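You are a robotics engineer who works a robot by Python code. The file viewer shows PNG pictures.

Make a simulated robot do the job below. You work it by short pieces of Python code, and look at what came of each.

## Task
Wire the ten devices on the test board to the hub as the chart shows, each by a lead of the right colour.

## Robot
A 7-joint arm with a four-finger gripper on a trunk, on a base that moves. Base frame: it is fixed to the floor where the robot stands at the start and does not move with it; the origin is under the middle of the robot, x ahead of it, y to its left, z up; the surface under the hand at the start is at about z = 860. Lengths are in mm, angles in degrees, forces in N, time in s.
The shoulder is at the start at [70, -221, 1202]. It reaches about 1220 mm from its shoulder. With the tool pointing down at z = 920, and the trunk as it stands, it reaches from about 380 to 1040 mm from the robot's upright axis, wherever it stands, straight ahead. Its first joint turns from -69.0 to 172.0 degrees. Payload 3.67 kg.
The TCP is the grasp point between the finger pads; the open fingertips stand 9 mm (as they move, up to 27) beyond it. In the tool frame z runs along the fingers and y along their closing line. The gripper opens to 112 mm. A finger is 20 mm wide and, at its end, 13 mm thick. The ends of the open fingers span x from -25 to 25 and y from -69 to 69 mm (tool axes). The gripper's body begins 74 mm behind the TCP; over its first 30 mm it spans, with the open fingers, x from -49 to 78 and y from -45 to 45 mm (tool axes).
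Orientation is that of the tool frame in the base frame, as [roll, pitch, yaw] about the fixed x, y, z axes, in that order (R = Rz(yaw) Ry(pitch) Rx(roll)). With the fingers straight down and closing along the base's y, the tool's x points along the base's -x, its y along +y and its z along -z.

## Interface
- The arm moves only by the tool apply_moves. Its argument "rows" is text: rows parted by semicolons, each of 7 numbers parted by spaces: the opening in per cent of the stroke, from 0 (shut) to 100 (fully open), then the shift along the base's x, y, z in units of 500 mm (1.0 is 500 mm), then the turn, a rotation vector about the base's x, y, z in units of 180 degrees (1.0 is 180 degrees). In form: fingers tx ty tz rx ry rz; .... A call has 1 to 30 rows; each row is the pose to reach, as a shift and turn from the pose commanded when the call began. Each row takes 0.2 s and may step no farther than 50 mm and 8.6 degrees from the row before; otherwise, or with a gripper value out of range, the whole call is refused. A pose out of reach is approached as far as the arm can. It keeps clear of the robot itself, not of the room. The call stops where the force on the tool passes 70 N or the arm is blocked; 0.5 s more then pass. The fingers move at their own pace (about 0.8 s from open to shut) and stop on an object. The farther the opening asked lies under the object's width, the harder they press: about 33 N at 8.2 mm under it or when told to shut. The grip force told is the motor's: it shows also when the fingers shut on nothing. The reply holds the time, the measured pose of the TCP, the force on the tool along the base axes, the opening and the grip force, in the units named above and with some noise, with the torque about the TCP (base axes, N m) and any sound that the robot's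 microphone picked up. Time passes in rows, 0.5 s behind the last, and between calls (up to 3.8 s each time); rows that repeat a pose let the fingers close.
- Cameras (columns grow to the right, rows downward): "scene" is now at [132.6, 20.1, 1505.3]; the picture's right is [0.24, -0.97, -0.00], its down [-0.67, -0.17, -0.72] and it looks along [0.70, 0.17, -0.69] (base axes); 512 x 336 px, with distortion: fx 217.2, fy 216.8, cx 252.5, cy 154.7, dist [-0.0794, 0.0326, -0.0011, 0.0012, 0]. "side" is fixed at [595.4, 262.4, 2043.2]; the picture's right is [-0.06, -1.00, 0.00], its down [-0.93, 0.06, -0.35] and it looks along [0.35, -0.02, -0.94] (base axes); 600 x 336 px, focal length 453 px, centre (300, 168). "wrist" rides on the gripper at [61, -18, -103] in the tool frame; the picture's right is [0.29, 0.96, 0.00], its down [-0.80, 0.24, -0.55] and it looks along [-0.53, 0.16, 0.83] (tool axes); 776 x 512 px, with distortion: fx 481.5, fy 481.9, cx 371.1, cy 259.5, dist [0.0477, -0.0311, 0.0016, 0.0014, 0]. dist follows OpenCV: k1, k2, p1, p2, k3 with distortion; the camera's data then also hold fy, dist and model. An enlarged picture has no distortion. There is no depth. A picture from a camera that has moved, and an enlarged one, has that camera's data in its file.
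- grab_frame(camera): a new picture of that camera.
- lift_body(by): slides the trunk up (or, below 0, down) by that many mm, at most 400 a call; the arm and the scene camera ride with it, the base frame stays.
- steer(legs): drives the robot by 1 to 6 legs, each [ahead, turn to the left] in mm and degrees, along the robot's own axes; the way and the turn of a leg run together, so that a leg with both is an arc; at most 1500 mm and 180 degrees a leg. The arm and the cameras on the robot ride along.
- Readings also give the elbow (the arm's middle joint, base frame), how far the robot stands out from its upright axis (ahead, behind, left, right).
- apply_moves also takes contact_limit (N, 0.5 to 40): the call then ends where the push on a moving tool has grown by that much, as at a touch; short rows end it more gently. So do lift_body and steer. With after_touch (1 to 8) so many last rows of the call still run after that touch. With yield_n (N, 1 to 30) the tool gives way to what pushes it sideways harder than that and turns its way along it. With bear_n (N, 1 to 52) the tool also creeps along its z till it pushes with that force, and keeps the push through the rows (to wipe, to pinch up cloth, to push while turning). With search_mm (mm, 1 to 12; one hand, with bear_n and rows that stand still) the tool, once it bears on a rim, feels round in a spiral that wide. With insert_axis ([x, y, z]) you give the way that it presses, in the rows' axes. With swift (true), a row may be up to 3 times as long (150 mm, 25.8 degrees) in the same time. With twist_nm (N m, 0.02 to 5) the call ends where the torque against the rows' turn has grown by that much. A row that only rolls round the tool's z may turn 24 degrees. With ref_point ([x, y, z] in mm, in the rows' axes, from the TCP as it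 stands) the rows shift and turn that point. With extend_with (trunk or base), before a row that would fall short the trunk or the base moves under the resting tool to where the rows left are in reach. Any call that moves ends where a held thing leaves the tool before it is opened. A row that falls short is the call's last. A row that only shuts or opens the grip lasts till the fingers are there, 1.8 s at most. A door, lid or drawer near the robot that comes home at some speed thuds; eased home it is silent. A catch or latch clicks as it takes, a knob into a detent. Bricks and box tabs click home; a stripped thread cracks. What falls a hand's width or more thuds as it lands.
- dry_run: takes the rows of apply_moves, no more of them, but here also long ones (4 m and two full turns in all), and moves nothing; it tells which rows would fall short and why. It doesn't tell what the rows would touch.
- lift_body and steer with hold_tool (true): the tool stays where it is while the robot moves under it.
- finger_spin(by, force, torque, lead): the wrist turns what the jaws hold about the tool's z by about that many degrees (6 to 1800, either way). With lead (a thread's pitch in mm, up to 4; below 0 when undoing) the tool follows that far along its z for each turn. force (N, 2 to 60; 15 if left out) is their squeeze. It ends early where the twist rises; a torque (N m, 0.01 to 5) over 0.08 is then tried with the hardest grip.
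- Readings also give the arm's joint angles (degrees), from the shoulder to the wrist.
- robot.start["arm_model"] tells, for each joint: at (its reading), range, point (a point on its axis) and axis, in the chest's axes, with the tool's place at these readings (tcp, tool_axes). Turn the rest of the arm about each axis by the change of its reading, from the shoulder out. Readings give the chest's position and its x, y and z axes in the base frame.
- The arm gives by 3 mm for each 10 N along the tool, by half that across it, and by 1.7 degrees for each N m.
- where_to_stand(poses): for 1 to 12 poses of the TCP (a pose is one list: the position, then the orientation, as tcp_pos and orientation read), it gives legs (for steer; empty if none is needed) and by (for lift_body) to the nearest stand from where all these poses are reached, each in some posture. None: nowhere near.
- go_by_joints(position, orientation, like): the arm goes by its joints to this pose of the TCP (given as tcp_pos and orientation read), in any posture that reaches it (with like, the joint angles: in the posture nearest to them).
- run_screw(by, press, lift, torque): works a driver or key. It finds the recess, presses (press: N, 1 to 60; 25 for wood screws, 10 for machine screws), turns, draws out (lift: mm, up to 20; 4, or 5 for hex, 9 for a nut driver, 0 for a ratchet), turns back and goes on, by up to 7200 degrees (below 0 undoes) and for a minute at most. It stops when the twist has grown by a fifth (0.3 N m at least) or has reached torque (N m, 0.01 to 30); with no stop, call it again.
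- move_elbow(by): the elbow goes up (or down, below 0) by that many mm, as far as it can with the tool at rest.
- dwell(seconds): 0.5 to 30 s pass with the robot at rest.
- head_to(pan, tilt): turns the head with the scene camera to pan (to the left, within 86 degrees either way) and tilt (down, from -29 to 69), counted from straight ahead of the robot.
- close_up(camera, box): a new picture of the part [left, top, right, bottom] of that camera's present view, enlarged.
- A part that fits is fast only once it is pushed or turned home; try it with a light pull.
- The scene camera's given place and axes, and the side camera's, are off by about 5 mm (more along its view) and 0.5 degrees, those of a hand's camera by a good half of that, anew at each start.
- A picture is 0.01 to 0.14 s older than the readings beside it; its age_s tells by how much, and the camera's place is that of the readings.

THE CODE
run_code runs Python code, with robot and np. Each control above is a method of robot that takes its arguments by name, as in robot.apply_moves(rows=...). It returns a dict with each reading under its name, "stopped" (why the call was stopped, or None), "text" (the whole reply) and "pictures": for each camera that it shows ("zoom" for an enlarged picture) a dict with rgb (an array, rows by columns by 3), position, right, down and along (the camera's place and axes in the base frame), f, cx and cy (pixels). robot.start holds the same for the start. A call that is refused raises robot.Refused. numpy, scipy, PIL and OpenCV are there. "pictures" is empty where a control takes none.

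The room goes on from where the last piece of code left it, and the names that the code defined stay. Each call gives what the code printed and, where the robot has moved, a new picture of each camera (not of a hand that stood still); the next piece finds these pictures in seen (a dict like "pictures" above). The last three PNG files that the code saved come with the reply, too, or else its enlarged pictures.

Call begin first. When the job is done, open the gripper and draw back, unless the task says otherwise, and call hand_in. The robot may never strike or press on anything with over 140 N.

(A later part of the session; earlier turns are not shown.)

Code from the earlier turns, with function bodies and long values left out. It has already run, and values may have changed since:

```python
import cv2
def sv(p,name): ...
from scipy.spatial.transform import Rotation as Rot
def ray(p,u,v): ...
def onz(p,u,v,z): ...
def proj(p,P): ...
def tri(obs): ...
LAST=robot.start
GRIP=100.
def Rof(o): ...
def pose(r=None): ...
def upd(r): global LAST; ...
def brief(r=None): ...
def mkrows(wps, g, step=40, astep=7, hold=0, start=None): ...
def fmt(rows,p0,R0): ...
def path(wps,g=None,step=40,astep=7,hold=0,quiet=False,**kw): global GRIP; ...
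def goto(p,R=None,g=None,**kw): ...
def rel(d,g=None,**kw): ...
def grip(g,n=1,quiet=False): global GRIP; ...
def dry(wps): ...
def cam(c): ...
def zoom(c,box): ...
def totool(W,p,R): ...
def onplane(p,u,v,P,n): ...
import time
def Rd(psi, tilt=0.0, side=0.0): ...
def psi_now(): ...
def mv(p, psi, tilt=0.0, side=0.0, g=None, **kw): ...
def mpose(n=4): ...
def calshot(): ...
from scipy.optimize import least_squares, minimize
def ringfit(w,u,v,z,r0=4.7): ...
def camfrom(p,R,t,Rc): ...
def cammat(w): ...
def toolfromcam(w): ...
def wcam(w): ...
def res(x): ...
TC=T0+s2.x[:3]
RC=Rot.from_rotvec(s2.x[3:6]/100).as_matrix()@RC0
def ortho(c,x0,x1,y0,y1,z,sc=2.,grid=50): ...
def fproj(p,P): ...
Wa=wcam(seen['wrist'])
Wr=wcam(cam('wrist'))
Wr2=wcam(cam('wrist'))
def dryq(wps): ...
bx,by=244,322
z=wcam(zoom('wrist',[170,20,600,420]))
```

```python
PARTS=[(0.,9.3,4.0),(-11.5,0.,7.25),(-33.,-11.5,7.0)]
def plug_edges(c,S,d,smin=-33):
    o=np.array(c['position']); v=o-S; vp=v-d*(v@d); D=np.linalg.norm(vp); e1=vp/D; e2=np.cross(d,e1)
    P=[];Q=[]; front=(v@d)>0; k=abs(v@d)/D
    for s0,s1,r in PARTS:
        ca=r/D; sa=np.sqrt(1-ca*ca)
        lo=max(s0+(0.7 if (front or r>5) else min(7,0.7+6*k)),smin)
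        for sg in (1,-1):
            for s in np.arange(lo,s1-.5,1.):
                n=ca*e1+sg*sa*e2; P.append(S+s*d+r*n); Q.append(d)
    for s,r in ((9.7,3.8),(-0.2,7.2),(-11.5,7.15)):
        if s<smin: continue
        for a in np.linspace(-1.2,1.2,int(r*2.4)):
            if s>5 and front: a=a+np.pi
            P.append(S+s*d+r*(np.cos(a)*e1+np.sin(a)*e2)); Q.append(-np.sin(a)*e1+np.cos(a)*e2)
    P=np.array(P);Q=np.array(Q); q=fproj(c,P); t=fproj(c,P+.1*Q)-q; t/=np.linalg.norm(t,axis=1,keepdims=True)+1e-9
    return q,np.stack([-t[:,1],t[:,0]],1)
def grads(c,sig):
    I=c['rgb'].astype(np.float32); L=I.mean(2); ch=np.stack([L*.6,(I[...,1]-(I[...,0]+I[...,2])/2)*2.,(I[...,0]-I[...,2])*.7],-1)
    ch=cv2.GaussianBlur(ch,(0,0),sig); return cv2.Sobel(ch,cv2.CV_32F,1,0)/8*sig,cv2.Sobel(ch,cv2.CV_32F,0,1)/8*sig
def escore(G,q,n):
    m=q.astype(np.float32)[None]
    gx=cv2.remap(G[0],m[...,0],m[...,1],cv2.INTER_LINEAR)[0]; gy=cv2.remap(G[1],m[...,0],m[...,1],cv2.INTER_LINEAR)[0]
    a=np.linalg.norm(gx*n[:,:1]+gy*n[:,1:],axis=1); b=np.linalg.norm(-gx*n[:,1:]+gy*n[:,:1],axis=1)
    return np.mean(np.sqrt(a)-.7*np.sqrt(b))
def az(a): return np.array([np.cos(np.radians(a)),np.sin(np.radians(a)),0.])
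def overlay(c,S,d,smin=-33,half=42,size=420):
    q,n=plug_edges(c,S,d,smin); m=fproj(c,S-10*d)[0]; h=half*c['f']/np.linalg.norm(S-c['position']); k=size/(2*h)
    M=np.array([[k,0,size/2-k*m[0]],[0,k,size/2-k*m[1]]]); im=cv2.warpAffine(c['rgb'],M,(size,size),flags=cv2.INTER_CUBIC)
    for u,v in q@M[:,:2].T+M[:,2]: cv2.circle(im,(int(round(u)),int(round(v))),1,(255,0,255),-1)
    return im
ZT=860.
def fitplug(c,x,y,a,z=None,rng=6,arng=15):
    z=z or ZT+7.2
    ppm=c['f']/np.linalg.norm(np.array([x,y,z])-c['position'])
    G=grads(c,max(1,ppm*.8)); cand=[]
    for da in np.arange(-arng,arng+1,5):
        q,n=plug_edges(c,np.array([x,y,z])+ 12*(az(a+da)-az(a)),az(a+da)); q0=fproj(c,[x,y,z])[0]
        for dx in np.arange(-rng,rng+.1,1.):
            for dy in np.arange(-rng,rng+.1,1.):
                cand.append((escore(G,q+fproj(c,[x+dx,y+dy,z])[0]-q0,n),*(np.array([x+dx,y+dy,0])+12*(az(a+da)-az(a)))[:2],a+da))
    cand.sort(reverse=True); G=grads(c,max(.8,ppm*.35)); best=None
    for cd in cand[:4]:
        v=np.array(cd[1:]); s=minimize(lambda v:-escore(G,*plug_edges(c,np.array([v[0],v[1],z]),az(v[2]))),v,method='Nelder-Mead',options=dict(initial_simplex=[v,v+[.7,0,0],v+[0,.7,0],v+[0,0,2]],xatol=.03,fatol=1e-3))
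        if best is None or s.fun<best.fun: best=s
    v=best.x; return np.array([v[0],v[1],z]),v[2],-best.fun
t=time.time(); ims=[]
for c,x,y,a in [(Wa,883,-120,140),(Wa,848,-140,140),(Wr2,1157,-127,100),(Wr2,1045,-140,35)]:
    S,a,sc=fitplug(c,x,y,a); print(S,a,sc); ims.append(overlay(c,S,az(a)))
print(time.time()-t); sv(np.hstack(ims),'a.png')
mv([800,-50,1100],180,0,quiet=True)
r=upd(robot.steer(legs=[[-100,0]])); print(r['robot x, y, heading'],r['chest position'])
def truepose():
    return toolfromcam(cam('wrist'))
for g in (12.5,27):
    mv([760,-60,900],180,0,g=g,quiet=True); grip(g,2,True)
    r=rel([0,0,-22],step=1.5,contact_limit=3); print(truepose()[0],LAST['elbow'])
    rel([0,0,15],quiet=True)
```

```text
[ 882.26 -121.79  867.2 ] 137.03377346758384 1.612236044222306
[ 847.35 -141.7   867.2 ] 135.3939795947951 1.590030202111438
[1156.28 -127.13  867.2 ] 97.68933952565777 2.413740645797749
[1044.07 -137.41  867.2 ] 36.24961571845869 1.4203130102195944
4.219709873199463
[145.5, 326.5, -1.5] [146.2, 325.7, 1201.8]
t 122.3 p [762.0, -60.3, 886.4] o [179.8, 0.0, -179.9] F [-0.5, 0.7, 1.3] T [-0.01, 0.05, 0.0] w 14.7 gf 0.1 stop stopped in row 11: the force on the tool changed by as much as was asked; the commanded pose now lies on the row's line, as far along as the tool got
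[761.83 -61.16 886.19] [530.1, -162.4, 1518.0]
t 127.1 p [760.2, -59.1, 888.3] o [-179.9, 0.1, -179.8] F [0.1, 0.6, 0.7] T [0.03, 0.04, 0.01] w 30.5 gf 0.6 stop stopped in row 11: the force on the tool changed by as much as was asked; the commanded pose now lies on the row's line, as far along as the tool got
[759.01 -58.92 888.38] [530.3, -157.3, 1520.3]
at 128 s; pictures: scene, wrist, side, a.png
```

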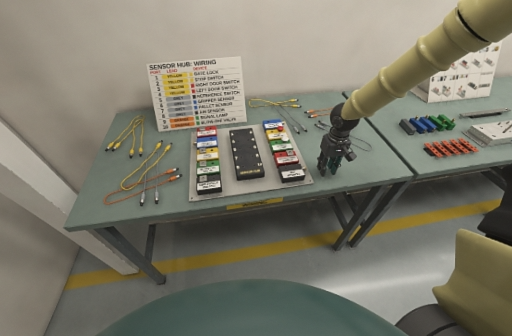

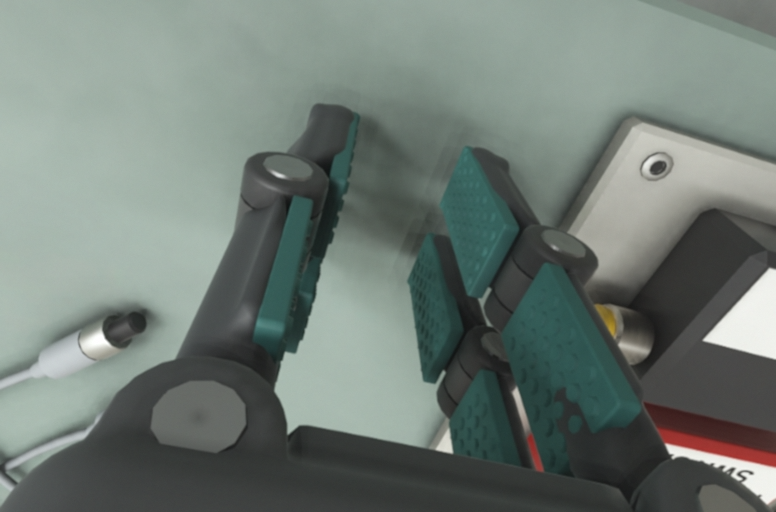

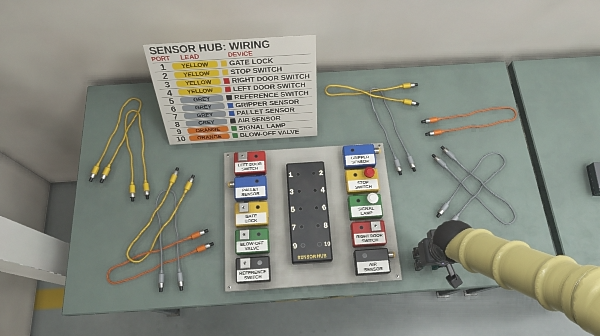

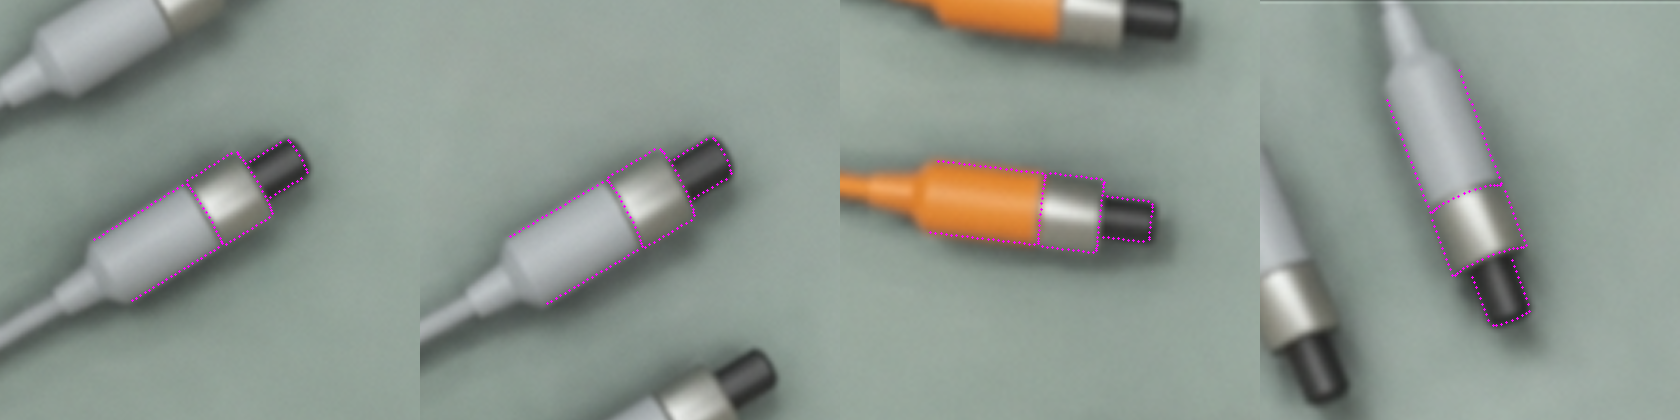

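```python
Wc=wcam(cam('wrist'))
for z in (866,867,868,869):
    S,a,sc=fitplug(Wc,847.4,-141.7,135.4,z=z,rng=3,arng=0); S2,a2,_=fitplug(Wa,847.4,-141.7,135.4,z=z,rng=2,arng=0); print(z,S,a,sc,S2,a2)
CT=camfrom(np.zeros(3),np.eye(3),TC,RC)
for w,pts in ((13.7,[(438,139),(415,195),(437,290),(402,230),(385,270),(393,375)]),(30.4,[(468,147),(441,203),(473,297),(426,236),(407,277),(423,380)]),(112,[(621,213),(582,270),(667,396),(562,298),(532,343),(591,473)])):
    print(w,[onplane(CT,*uv,[0,w/2,0],np.array([0,1.,0])) for uv in pts])
print([onplane(CT,*uv,[0,-56,0],np.array([0,1.,0])) for uv in [(186,87),(181,165),(177,198),(173,257)]])
def lookpose(P,psi,h=170,tilt=-20):
    # TCP pose that puts P near the middle of the free part of the wrist picture
    R=Rd(psi,tilt); o,d=ray(CT,385,200); d=R@d; cp=np.array(P)-d*(h+110)/abs(d[2]); return cp-R@TC,R
def look(P,psi,h=130,tilt=-20,g=70):
    P=np.array([P[0],P[1],P[2] if len(P)>2 else 867.]); p,R=lookpose(P,psi,h,tilt); mv(p,psi,tilt,g=g,quiet=True); upd(robot.dwell(seconds=.5)); return wcam(cam('wrist'))
rel([0,0,100],quiet=True)
c=look([1060,-170],218); S,a,sc=fitplug(c,1068,-166,38); print(S,a,sc); sv(overlay(c,S,az(a)),'a.png'); brief()
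```

```text
866 [ 848.77 -141.97  866.  ] 135.57278259927136 1.654665026996673 [ 847.21 -141.6   866.  ] 135.56460421867376
867 [ 847.6  -141.53  867.  ] 135.72840264322832 1.6703395380009738 [ 847.32 -141.67  867.  ] 135.48287498767814
868 [ 846.48 -141.08  868.  ] 135.77377717578486 1.679648342201288 [ 847.41 -141.82  868.  ] 135.5327485684353
869 [ 845.34 -140.63  869.  ] 135.89182495502348 1.6808497881122457 [ 847.57 -141.95  869.  ] 135.41857559190856
13.7 [array([24.18,  6.85, 25.77]), array([ 5.21,  6.85, 27.26]), array([  8.32,   6.85, -24.42]), array([-7.3 ,  6.85, 26.54]), array([-25.16,   6.85,  28.67]), array([-21.78,   6.85, -21.8 ])]
30.4 [array([25.08, 15.2 , 23.57]), array([ 5.34, 15.2 , 26.37]), array([  8.42,  15.2 , -23.85]), array([-7.64, 15.2 , 27.38]), array([-26.17,  15.2 ,  29.26]), array([-22.46,  15.2 , -20.62])]
112 [array([24.54, 56.  ,  7.51]), array([ 5.13, 56.  ,  7.76]), array([  6.21,  56.  , -38.5 ]), array([-5.98, 56.  ,  8.28]), array([-25.27,  56.  ,   8.36]), array([-22.85,  56.  , -37.9 ])]
[array([ 25.89, -56.  ,   3.58]), array([  6.37, -56.  ,   4.52]), array([ -2.42, -56.  ,   3.45]), array([-21.67, -56.  ,   4.3 ])]
[1068.   -166.99  867.2 ] 37.25124332502914 1.3733557645661891
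t 132.5 p [1065.5, -176.5, 986.4] o [-179.6, -20.1, -142.6] F [-0.4, 0.6, -0.3] T [-0.04, 0.0, 0.01] w 77.9 gf 0.1 stop None
at 133 s; pictures: scene, wrist, side, a.png
```

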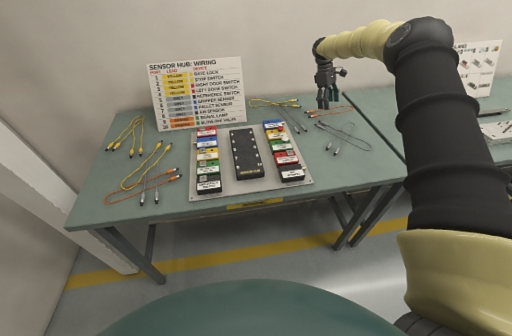

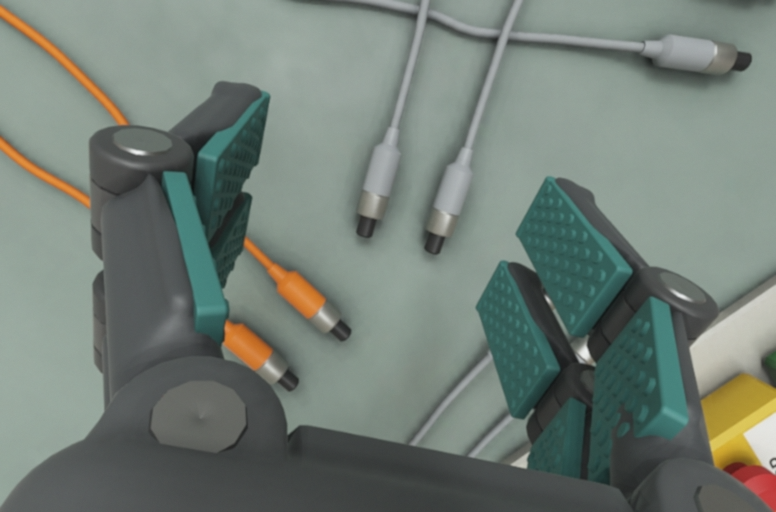

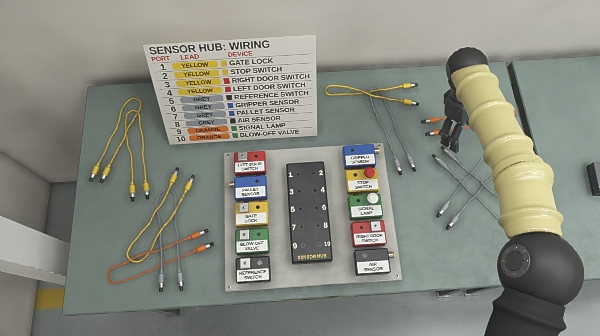

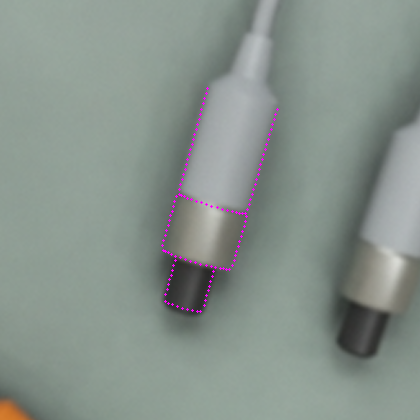

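```python
def fine(p,R,n=2,tol=.5,**kw):
    # bring the camera-derived tool pose to (p,R)
    for i in range(n):
        pt,Rt=truepose(); e=np.array(p)-pt; dR=R@Rt.T
        if np.linalg.norm(e)<tol and Rot.from_matrix(dR).magnitude()<np.radians(.3): break
        p0,R0=pose(); goto(p0+e,dR@R0,quiet=True,hold=1,**kw)
    return truepose()
def pick(S,a,psi,s=-16.5,op=25,zc=888.7,g=7,hi=45):
    P=S+s*az(a); P[2]=zc
    mv(P+[0,0,hi],psi,0,g=op,quiet=True); goto(P+[0,0,14],Rd(psi),quiet=True,step=15,hold=1)
    pt,Rt=fine(P+[0,0,14],Rd(psi))
    r=rel(P-pt,step=4,contact_limit=5,quiet=True)
    if r['stopped']: print('touched early at',truepose()[0]-P); return False
    grip(g,2); return True
pick(S,a,a+180)
rel([0,0,60],step=15)
```

```text
t 139.4 p [1055.5, -177.8, 888.7] o [180.0, 0.0, -142.8] F [0.8, 0.0, -0.4] T [-0.03, 0.05, 0.0] w 14.9 gf 20.0 stop None
t 140.7 p [1056.4, -177.6, 950.5] o [180.0, 0.0, -142.8] F [-0.3, -0.6, 0.0] T [0.01, -0.02, -0.02] w 14.9 gf 20.3 stop None
at 141 s; pictures: scene, wrist, side
```

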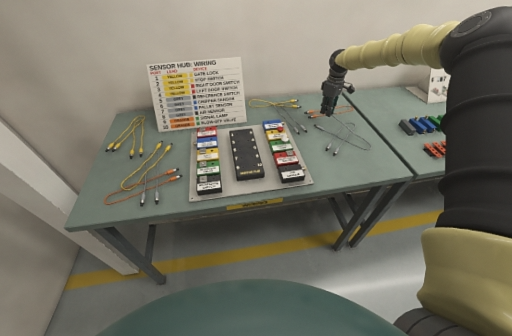

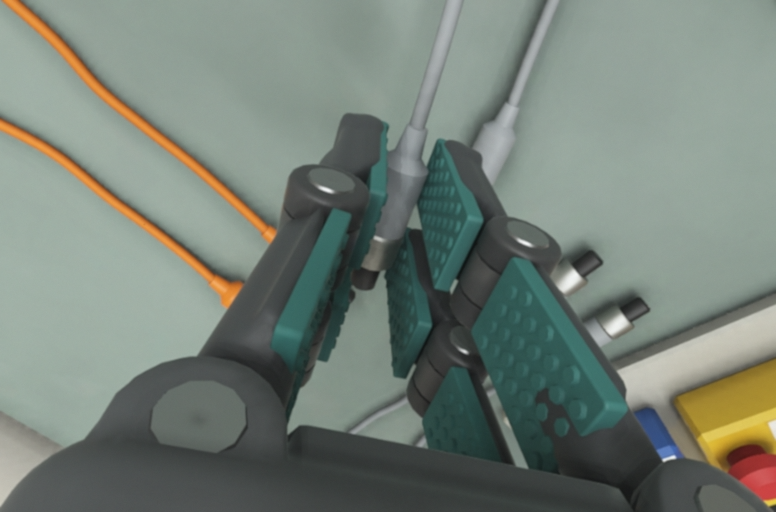

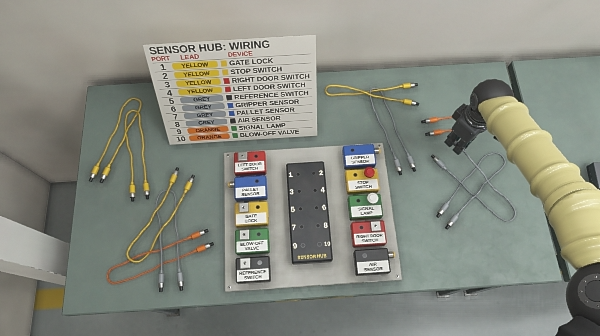

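```python
path([([980,-140,990],Rd(205)),([880,-100,990],Rd(190)),([760,-55,950],Rd(180))],step=25)
sv(zoom('scene',[270,90,400,200]),'a.png')
goto([752,-50,895],Rd(180),step=15,hold=1)
sv(zoom('scene',[270,100,400,210]),'b.png')
```

```text
t 144.5 p [758.8, -58.3, 947.4] o [-180.0, -0.1, -179.8] F [0.6, -0.1, -0.1] T [-0.02, -0.05, -0.02] w 15.3 gf 20.0 stop None
t 146.0 p [751.7, -47.6, 896.1] o [-179.9, 0.1, -179.9] F [0.1, 0.5, -0.2] T [-0.05, 0.0, -0.02] w 15.3 gf 20.3 stop None
at 146 s; pictures: scene, wrist, side, a.png, b.png
```

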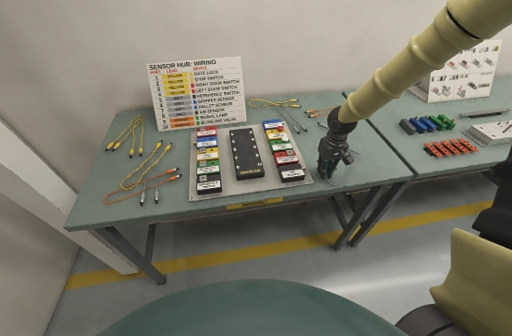

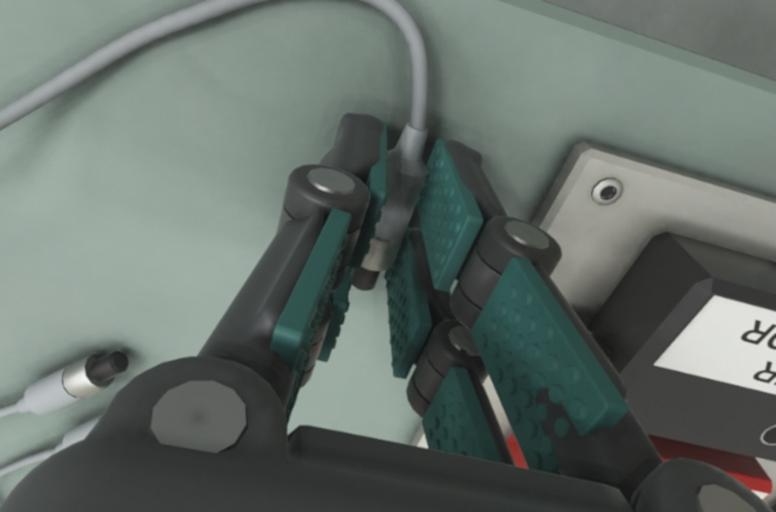

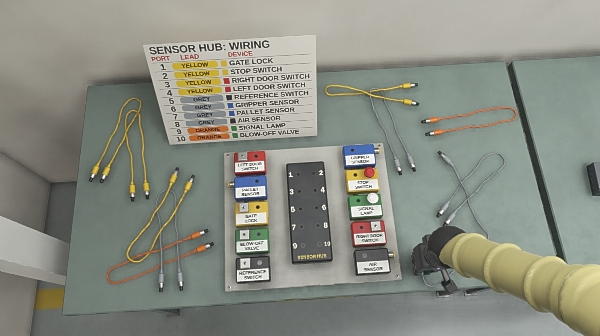

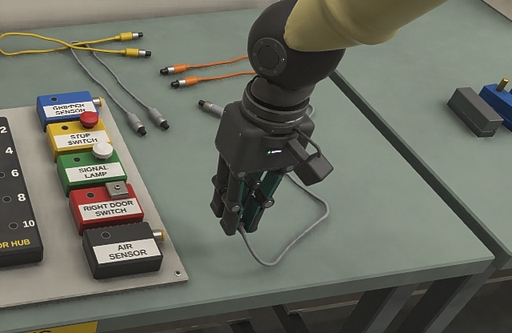

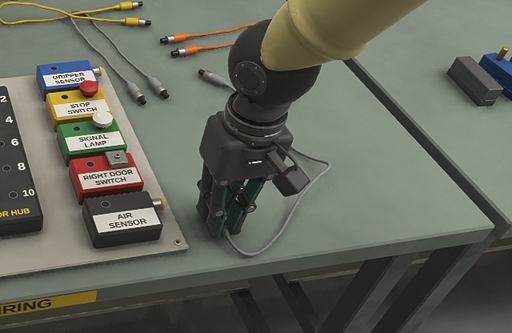

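```python
def setdown(zc=888.7,op=24,up=50):
    pt,Rt=truepose(); r=rel([0,0,zc-pt[2]],step=3,contact_limit=4,quiet=True,hold=1)
    pt,Rt=truepose(); grip(16,2,True); grip(op,2,True); rel([0,0,up],step=15,quiet=True); return pt
pt=setdown()
c=look(pt[:2],180,h=100); S,a,sc=fitplug(c,pt[0]+16.5,pt[1],0,rng=8,arng=25); print(pt,S,a,sc); sv(overlay(c,S,az(a)),'a.png')
print(onz(c,520,2,860))
```

```text
t 148.3 p [751.4, -47.6, 887.8] o [-179.9, 0.1, -179.9] F [-0.6, -0.1, 1.7] T [0.02, 0.0, 0.03] w 15.3 gf 19.7 stop stopped in row 4: the force on the tool changed by as much as was asked; the commanded pose now lies on the row's line, as far along as the tool got
[750.73 -46.85 889.46] [758.59 -45.49 867.2 ] -22.909750667877525 1.122943680991047
[654.36 -13.41 860.  ]
at 153 s; pictures: scene, wrist, side, a.png
```

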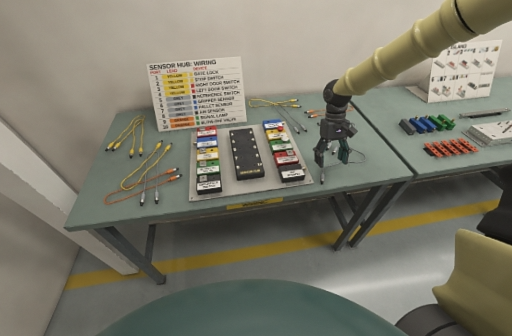

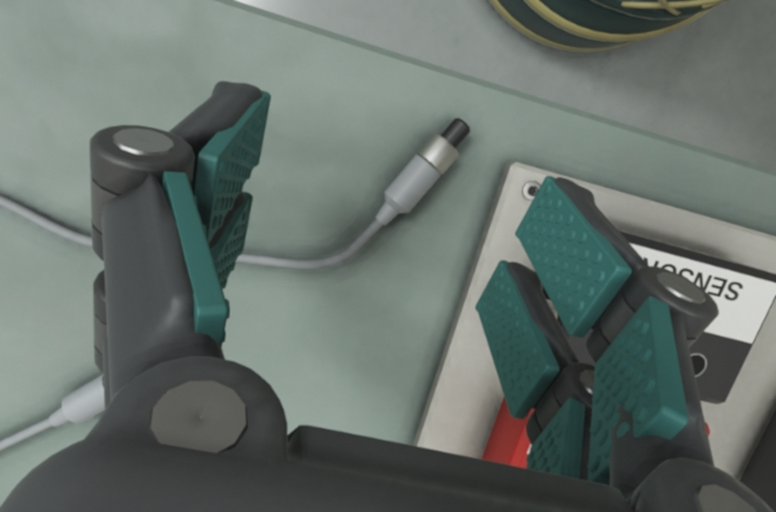

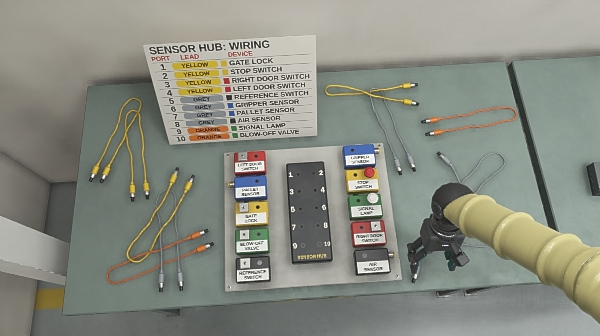

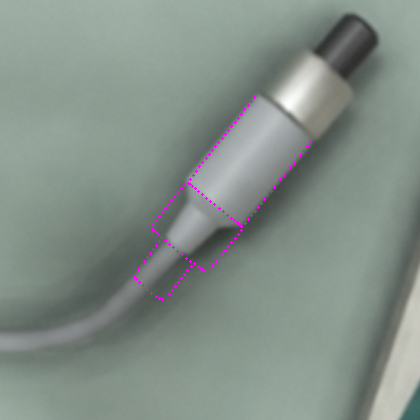

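```python
def fitpx(c,tip,rear,z=None,**kw):
    z=z or ZT+7.2
    A=onz(c,*tip,z);B=onz(c,*rear,z);d=(A-B)/np.linalg.norm(A-B);S=A-10*d
    S,a,sc=fitplug(c,S[0],S[1],np.degrees(np.arctan2(d[1],d[0])),z=z,**({'rng':3,'arng':5}|kw)); print('plug',S,round(a,1),round(sc,2)); return S,a%360
S,a=fitpx(c,(462,123),(384,218)); sv(overlay(c,S,az(a)),'a.png')
z=wcam(zoom('wrist',[240,0,480,130])); sv(ortho(z,660,720,-110,-10,860,8,10),'b.png')
sv(zoom('scene',[290,165,370,215]),'c.png')
P=np.array([665,-80,890.])
dry([(P+[60,0,80],Rd(150)),(P+[40,0,80],Rd(90)),(P+[20,0,50],Rd(10)),(P,Rd(10,45)),(P,Rd(10,0)),(P,Rd(10,-45))])
dry([(P+[60,0,80],Rd(150)),(P+[40,0,80],Rd(90)),(P+[20,0,50],Rd(0)),(P,Rd(0,45)),(P,Rd(0,0)),(P,Rd(0,-45))])
```

```text
plug [717.29 -27.45 867.2 ] 155.5 1.71
every row is in reach
every row is in reach
at 153 s; pictures: scene, wrist, side, a.png, b.png, c.png
```

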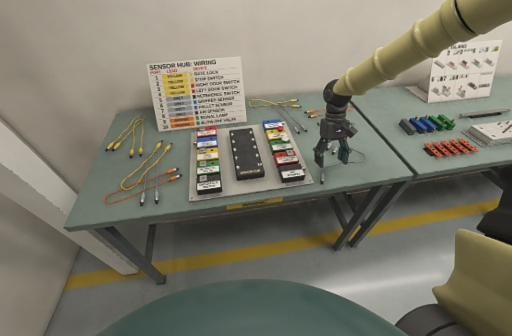

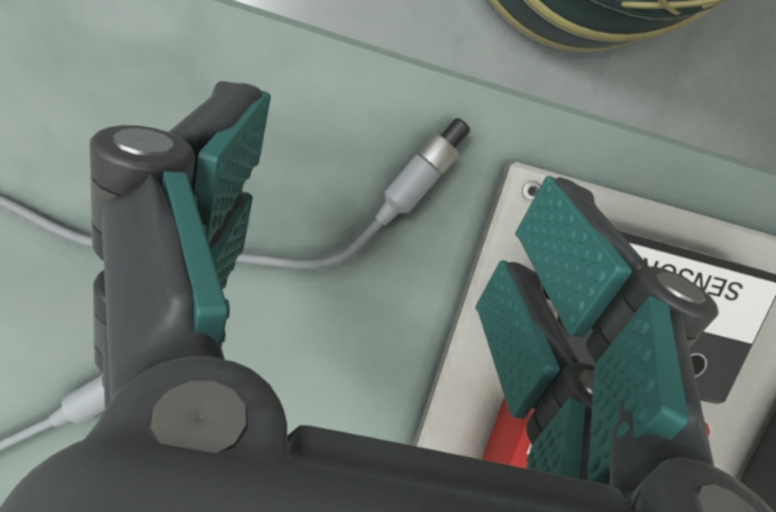

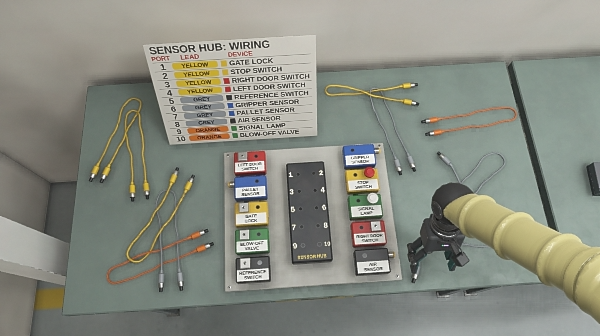

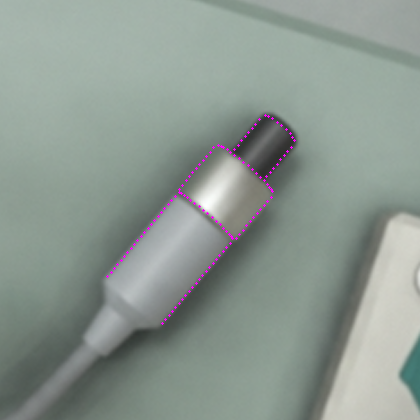

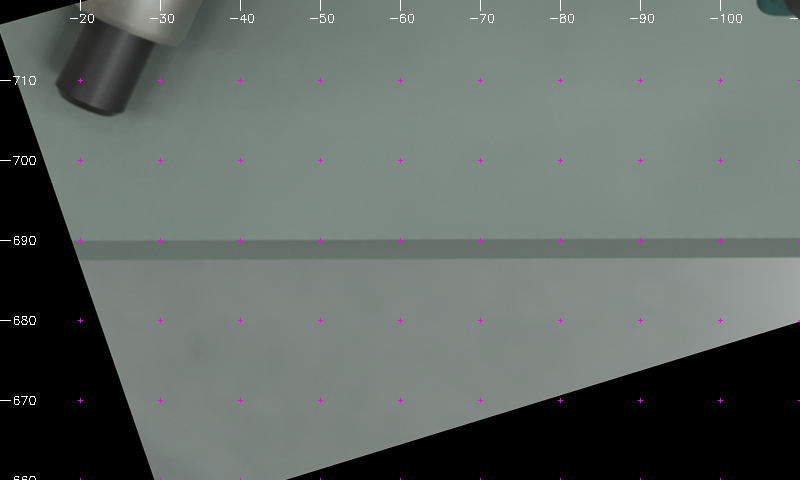

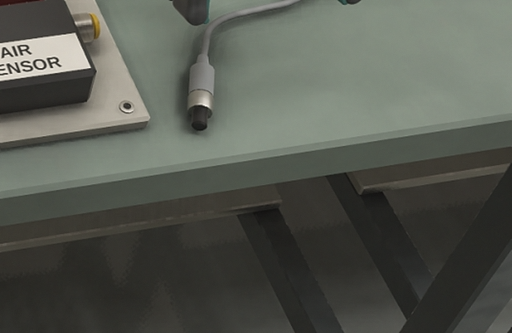

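```python
def pick1(S,a,psi=None,s=-34.,op=24,g=8,hi=45,far=False):
    psi=a%360 if psi is None else psi
    P=S+s*az(a); P[2]=S[2]+19.6
    mv(P+[0,0,hi],psi,0,g=op,quiet=True); goto(P+[0,0,14],Rd(psi),quiet=True,step=15,hold=1)
    pt,Rt=fine(P+[0,0,14],Rd(psi))
    rel(P+[0,0,4]-pt,step=5,contact_limit=5,quiet=True); pt,Rt=truepose()
    r=upd(robot.apply_moves(rows=fmt(mkrows([(pose()[0]+P-pt,pose()[1])],op,1.2),*pose()),contact_limit=3))
    e=truepose()[0]-P; print('at grip',e,bool(r['stopped']))
    if e[2]>3: return False
    grip(g,2); return True
pick1(S,a)
rel([0,0,50],step=15,quiet=True)
sv(zoom('wrist',[330,40,530,240]),'a.png')
mv([655,-80,925],0,0,step=25)
sv(zoom('scene',[280,130,390,230]),'b.png')
```

```text
at grip [0.47 1.07 1.47] True
t 159.7 p [747.8, -40.4, 887.2] o [-180.0, 0.1, 155.4] F [0.6, 1.2, 1.1] T [0.0, -0.03, -0.01] w 14.9 gf 16.9 stop None
t 167.0 p [656.6, -80.9, 924.2] o [-179.8, -0.4, 0.0] F [-0.7, 1.0, -0.3] T [-0.01, -0.02, 0.04] w 14.9 gf 16.8 stop None
at 167 s; pictures: scene, wrist, side, a.png, b.png
```

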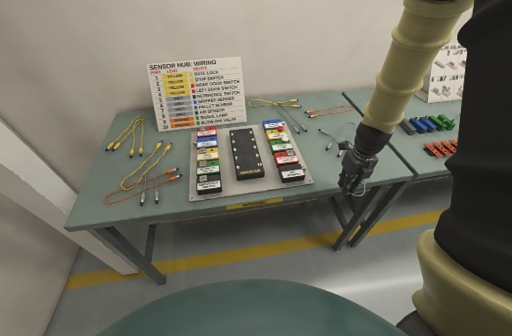

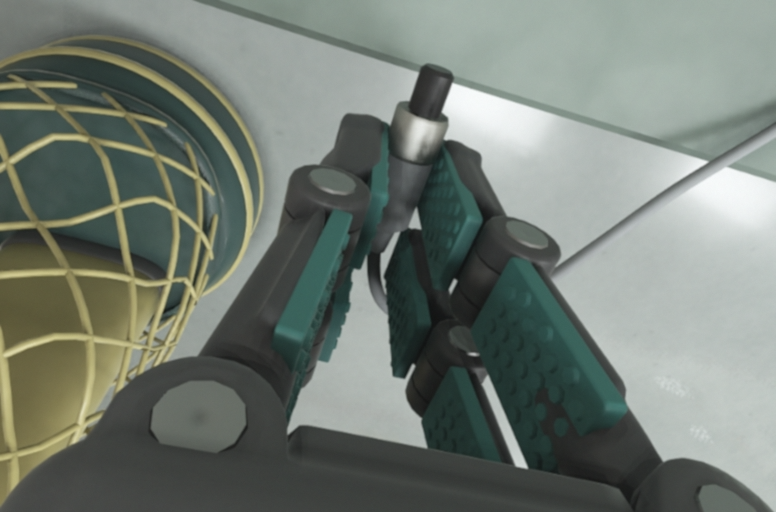

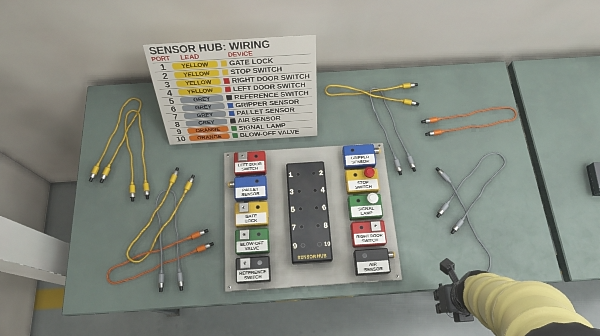

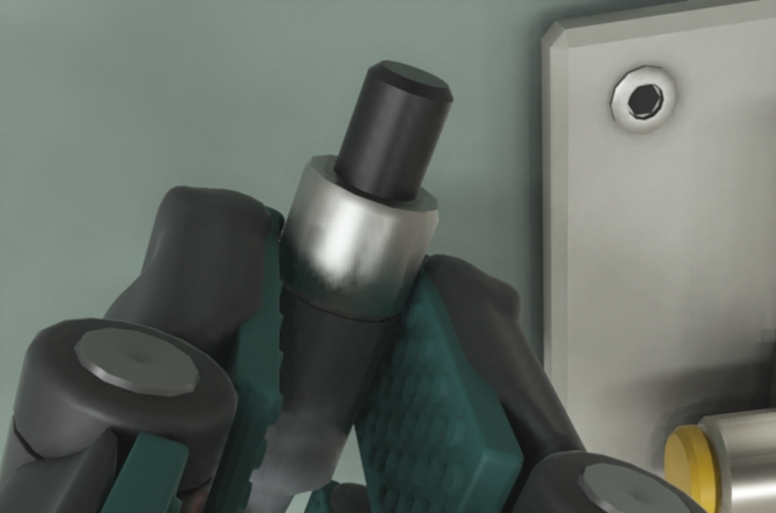

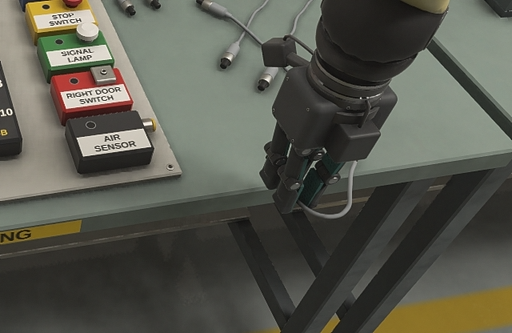

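```python
def handcam(box=[320,30,520,230]):
    z=zoom('wrist',box); Q=dict(CT); Q.pop('dist'); Q.update(f=z['f'],fy=z.get('fy',z['f']),cx=z['cx'],cy=z['cy'],rgb=z['rgb']); return Q
def dph(ph,ps=0.):
    return np.array([np.cos(np.radians(ph))*np.cos(np.radians(ps)),np.sin(np.radians(ps)),np.sin(np.radians(ph))*np.cos(np.radians(ps))])
hc=handcam(); G=grads(hc,2.5)
def f(v): return -escore(G,*plug_edges(hc,v[:3],dph(v[3],v[4]),smin=-14))
best=None
for x0 in (33,35):
  for y0 in (-1,0):
    v=np.array([x0,y0,21,0,0.]); s=minimize(f,v,method='Nelder-Mead',options=dict(initial_simplex=[v]+[v+np.eye(5)[i]*[.7,.7,1.5,3,1][i] for i in range(5)],xatol=.02,fatol=1e-4)); print(s.x,s.fun)
    if best is None or s.fun<best.fun: best=s
v=best.x; sv(overlay(hc,v[:3],dph(v[3],v[4]),smin=-14,half=28,size=600),'a.png')
Q=np.array([11.,0,21.])
def qpose(q,psi,tilt): 
    R=Rd(psi,tilt); return np.array(q,float)-R@Q,R
goto(*qpose([650,-80,900],0,45),step=20,quiet=True)
goto(*qpose([650,-80,868],0,45),step=8,contact_limit=4)
pt,Rt=truepose(); print('Q',pt+Rt@Q)
r=rel([18,0,0],step=1.5,contact_limit=2.5); pt,Rt=truepose(); print('Q',pt+Rt@Q)
sv(zoom('scene',[290,135,390,225]),'b.png')
```

```text
[33.19 -1.72 15.1   2.54  0.28] -2.1371964294713583
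[33.61 -1.46 16.24 -3.4  -0.88] -2.2652021695034446
[31.95 -1.3  17.18  8.27  1.15] -1.9737453347231235
[31.93 -1.29 17.19  8.46  1.24] -1.9735390884837032
t 171.1 p [655.8, -80.7, 889.7] o [179.9, 45.1, -0.1] F [0.9, 0.1, -0.2] T [0.0, 0.02, 0.02] w 14.9 gf 16.8 stop None
Q [646.59 -81.04 867.58]
t 173.6 p [668.1, -80.8, 889.4] o [179.8, 45.2, -0.2] F [-1.1, -0.3, -0.7] T [-0.05, 0.05, 0.01] w 14.9 gf 16.7 stop stopped in row 10: the force on the tool changed by as much as was asked; the commanded pose now lies on the row's line, as far along as the tool got
Q [660.85 -82.49 867.88]
at 174 s; pictures: scene, wrist, side, a.png, b.png
```

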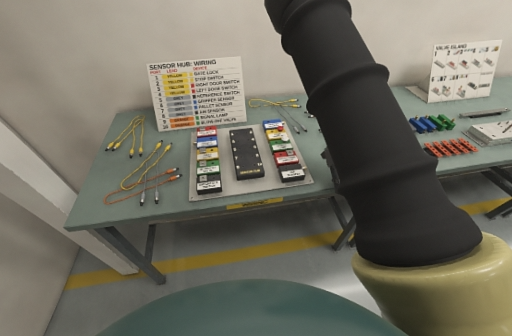

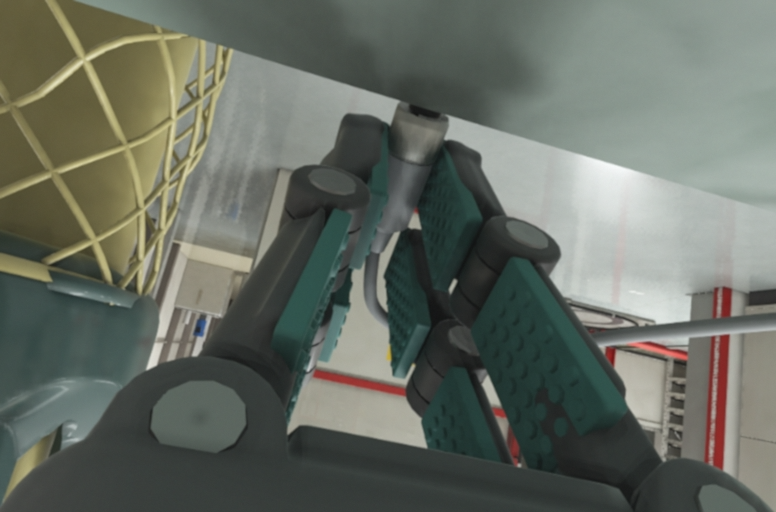

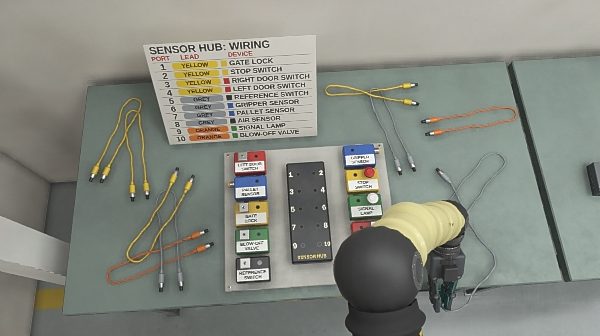

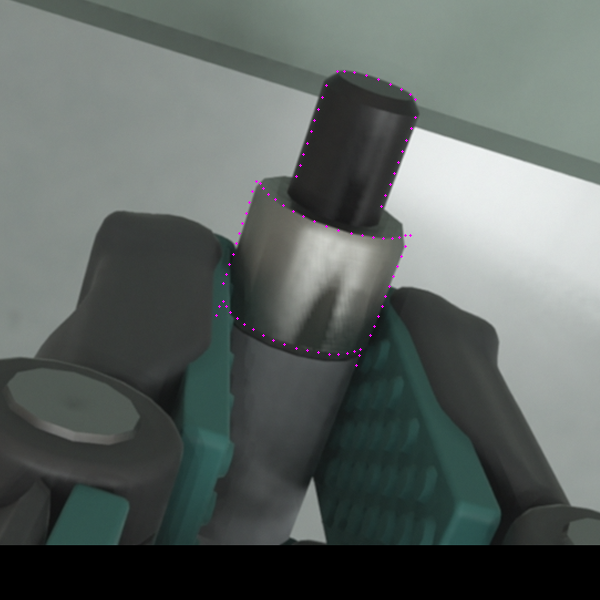

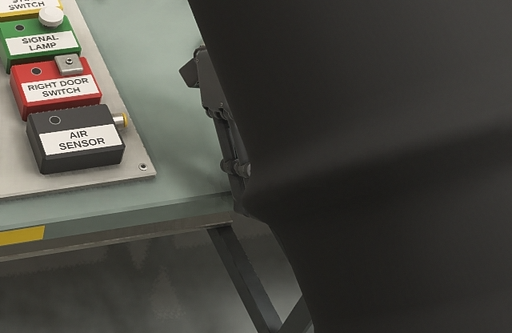

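```python
def roll(dt,Qp=None,d=(0,0,0),n=None,**kw):
    # turn the hand about its closing axis through the grip point; dt<0 lowers the tilt
    Qp=Q if Qp is None else Qp
    p0,R0=pose(); q=p0+R0@Qp; n=n or max(1,int(np.ceil(abs(dt)/3))); w=[]
    for i in range(1,n+1):
        R=R0@Rot.from_euler('y',-dt*i/n,degrees=True).as_matrix(); w.append((q+np.array(d)*i/n-R@Qp,R))
    return path(w,**kw)
ims=[]
for i in range(3):
    r=roll(-15,d=(0.5,0,0),contact_limit=15,hold=1); ims.append(cv2.resize(handcam([300,40,540,300])['rgb'],None,fx=.66,fy=.66))
    if r['stopped']: break
sv(np.hstack(ims),'a.png')
```

```text
t 174.9 p [658.8, -81.4, 890.7] o [179.9, 30.7, 0.0] F [-6.1, -0.1, -2.6] T [0.05, 0.28, 0.02] w 14.9 gf 17.1 stop None
t 176.3 p [651.4, -80.7, 889.9] o [-179.7, 16.2, 0.3] F [-14.5, -1.1, -2.5] T [-0.02, 0.53, -0.04] w 14.3 gf 17.0 stop None
t 178.0 p [651.1, -80.4, 889.9] o [179.8, 0.1, 0.1] F [-0.8, -0.4, -0.1] T [0.0, 0.02, 0.0] w 14.3 gf 16.8 stop None
at 178 s; pictures: scene, wrist, side, a.png
```

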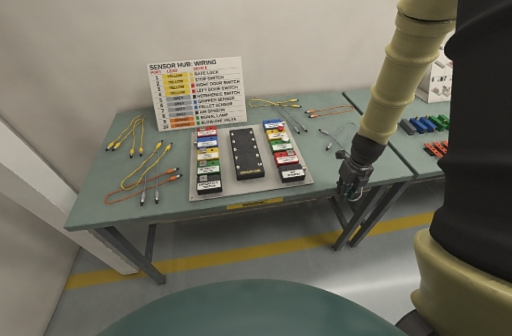

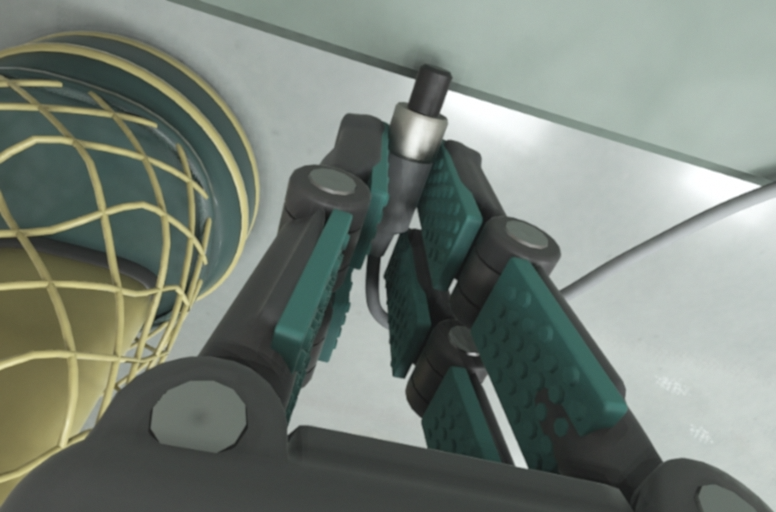

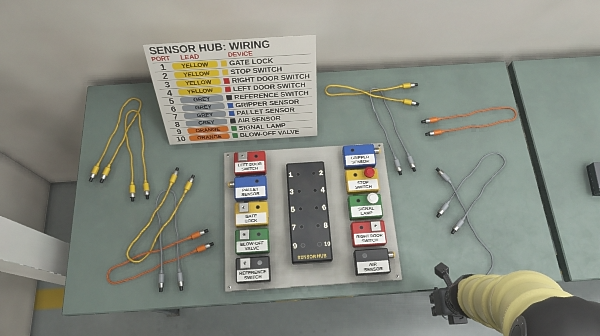

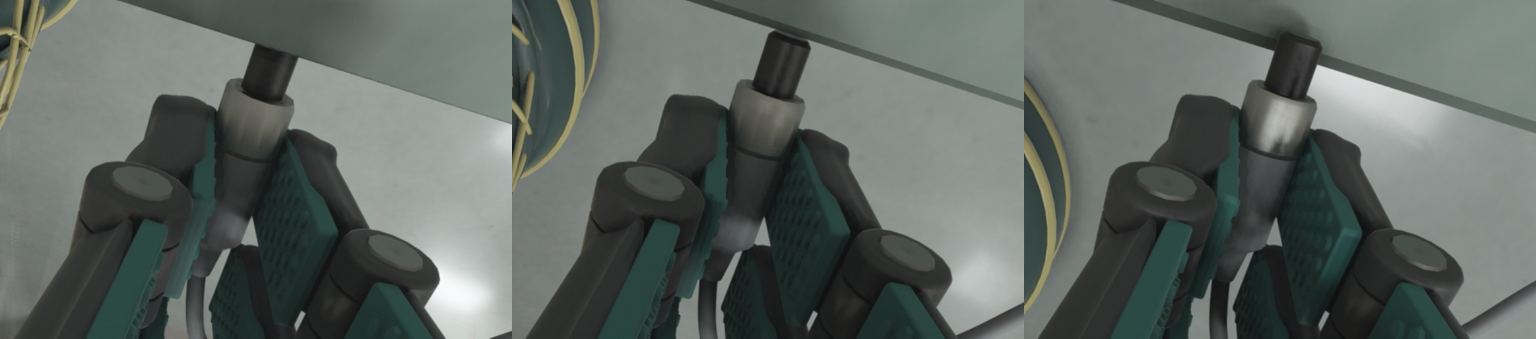

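```python
XW=687.5
def qworld():
    pt,Rt=truepose(); return pt+Rt@Q
goto(*qpose([650,-80,885],0,0),step=15,quiet=True)
goto(*qpose([654,-80,880],0,50),step=15,quiet=True)
goto(*qpose([654,-80,868],0,50),step=5,quiet=True,hold=1)
fine(*qpose([657,-80,867.5],0,50))
grip(11.5,3)
r=rel([12,0,0],step=1.2,contact_limit=1.5); print('Q',qworld())
ims=[cv2.resize(handcam([300,40,540,300])['rgb'],None,fx=.66,fy=.66)]
r=roll(0,d=(11,0,6),n=6,hold=1); print('Q',qworld()); ims.append(cv2.resize(handcam([300,40,540,300])['rgb'],None,fx=.66,fy=.66))
sv(np.hstack(ims),'a.png')
```

```text
t 183.8 p [668.1, -79.5, 889.9] o [-179.8, 50.0, 0.2] F [0.6, -0.1, 0.0] T [0.0, 0.03, 0.0] w 14.3 gf 5.2 stop None
t 186.0 p [675.7, -79.8, 889.6] o [-179.8, 50.0, 0.2] F [-0.9, -1.4, 0.5] T [0.02, 0.05, -0.03] w 14.3 gf 5.2 stop stopped in row 8: the force on the tool changed by as much as was asked; the commanded pose now lies on the row's line, as far along as the tool got
Q [664.24 -82.15 868.71]
t 187.5 p [683.7, -78.3, 897.2] o [-179.9, 50.3, 0.1] F [-5.2, 0.7, -0.6] T [0.03, 0.21, 0.0] w 15.0 gf 6.1 stop None
Q [673.89 -80.1  876.66]
at 188 s; pictures: scene, wrist, side, a.png
```

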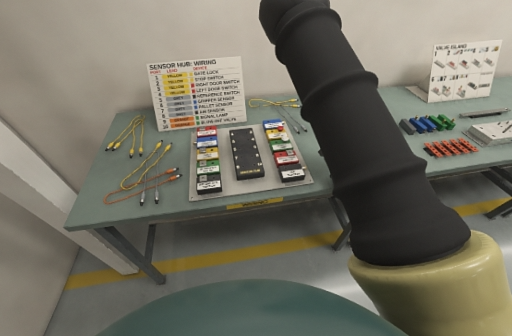

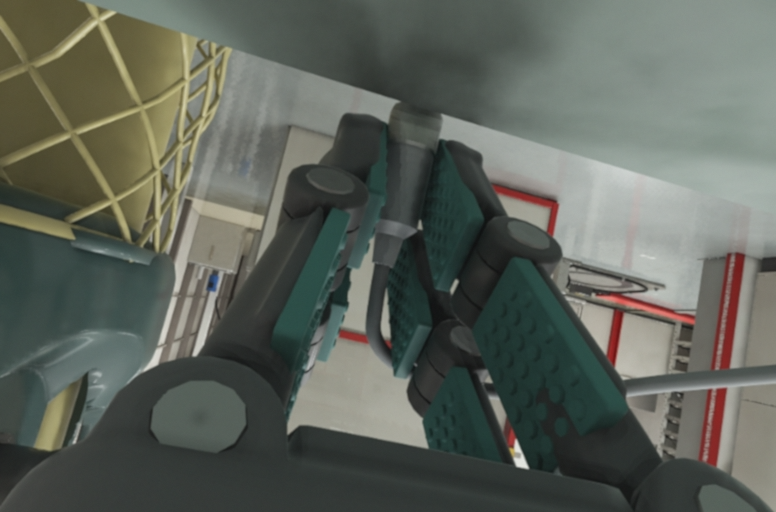

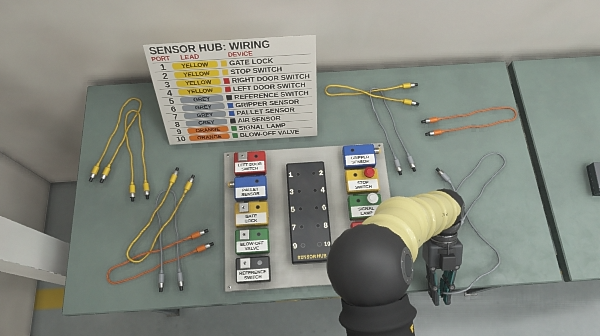

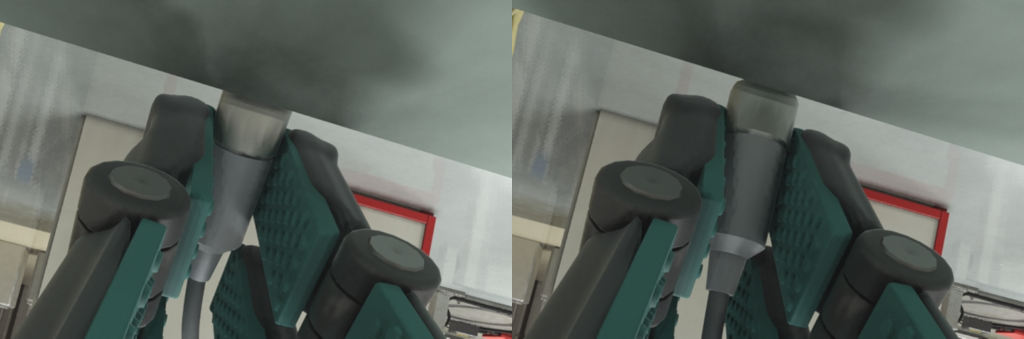

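```python
hc2=handcam([320,70,480,300]); sv(hc2['rgb'],'b.png')
def fo(c,z,x0,x1,sc=14):
    return ortho(c,x0,x1,-16,16,z,sc,10)
sv(fo(hc,21,-10,52),'a.png')
```

```text
at 192 s; pictures: b.png, a.png
```

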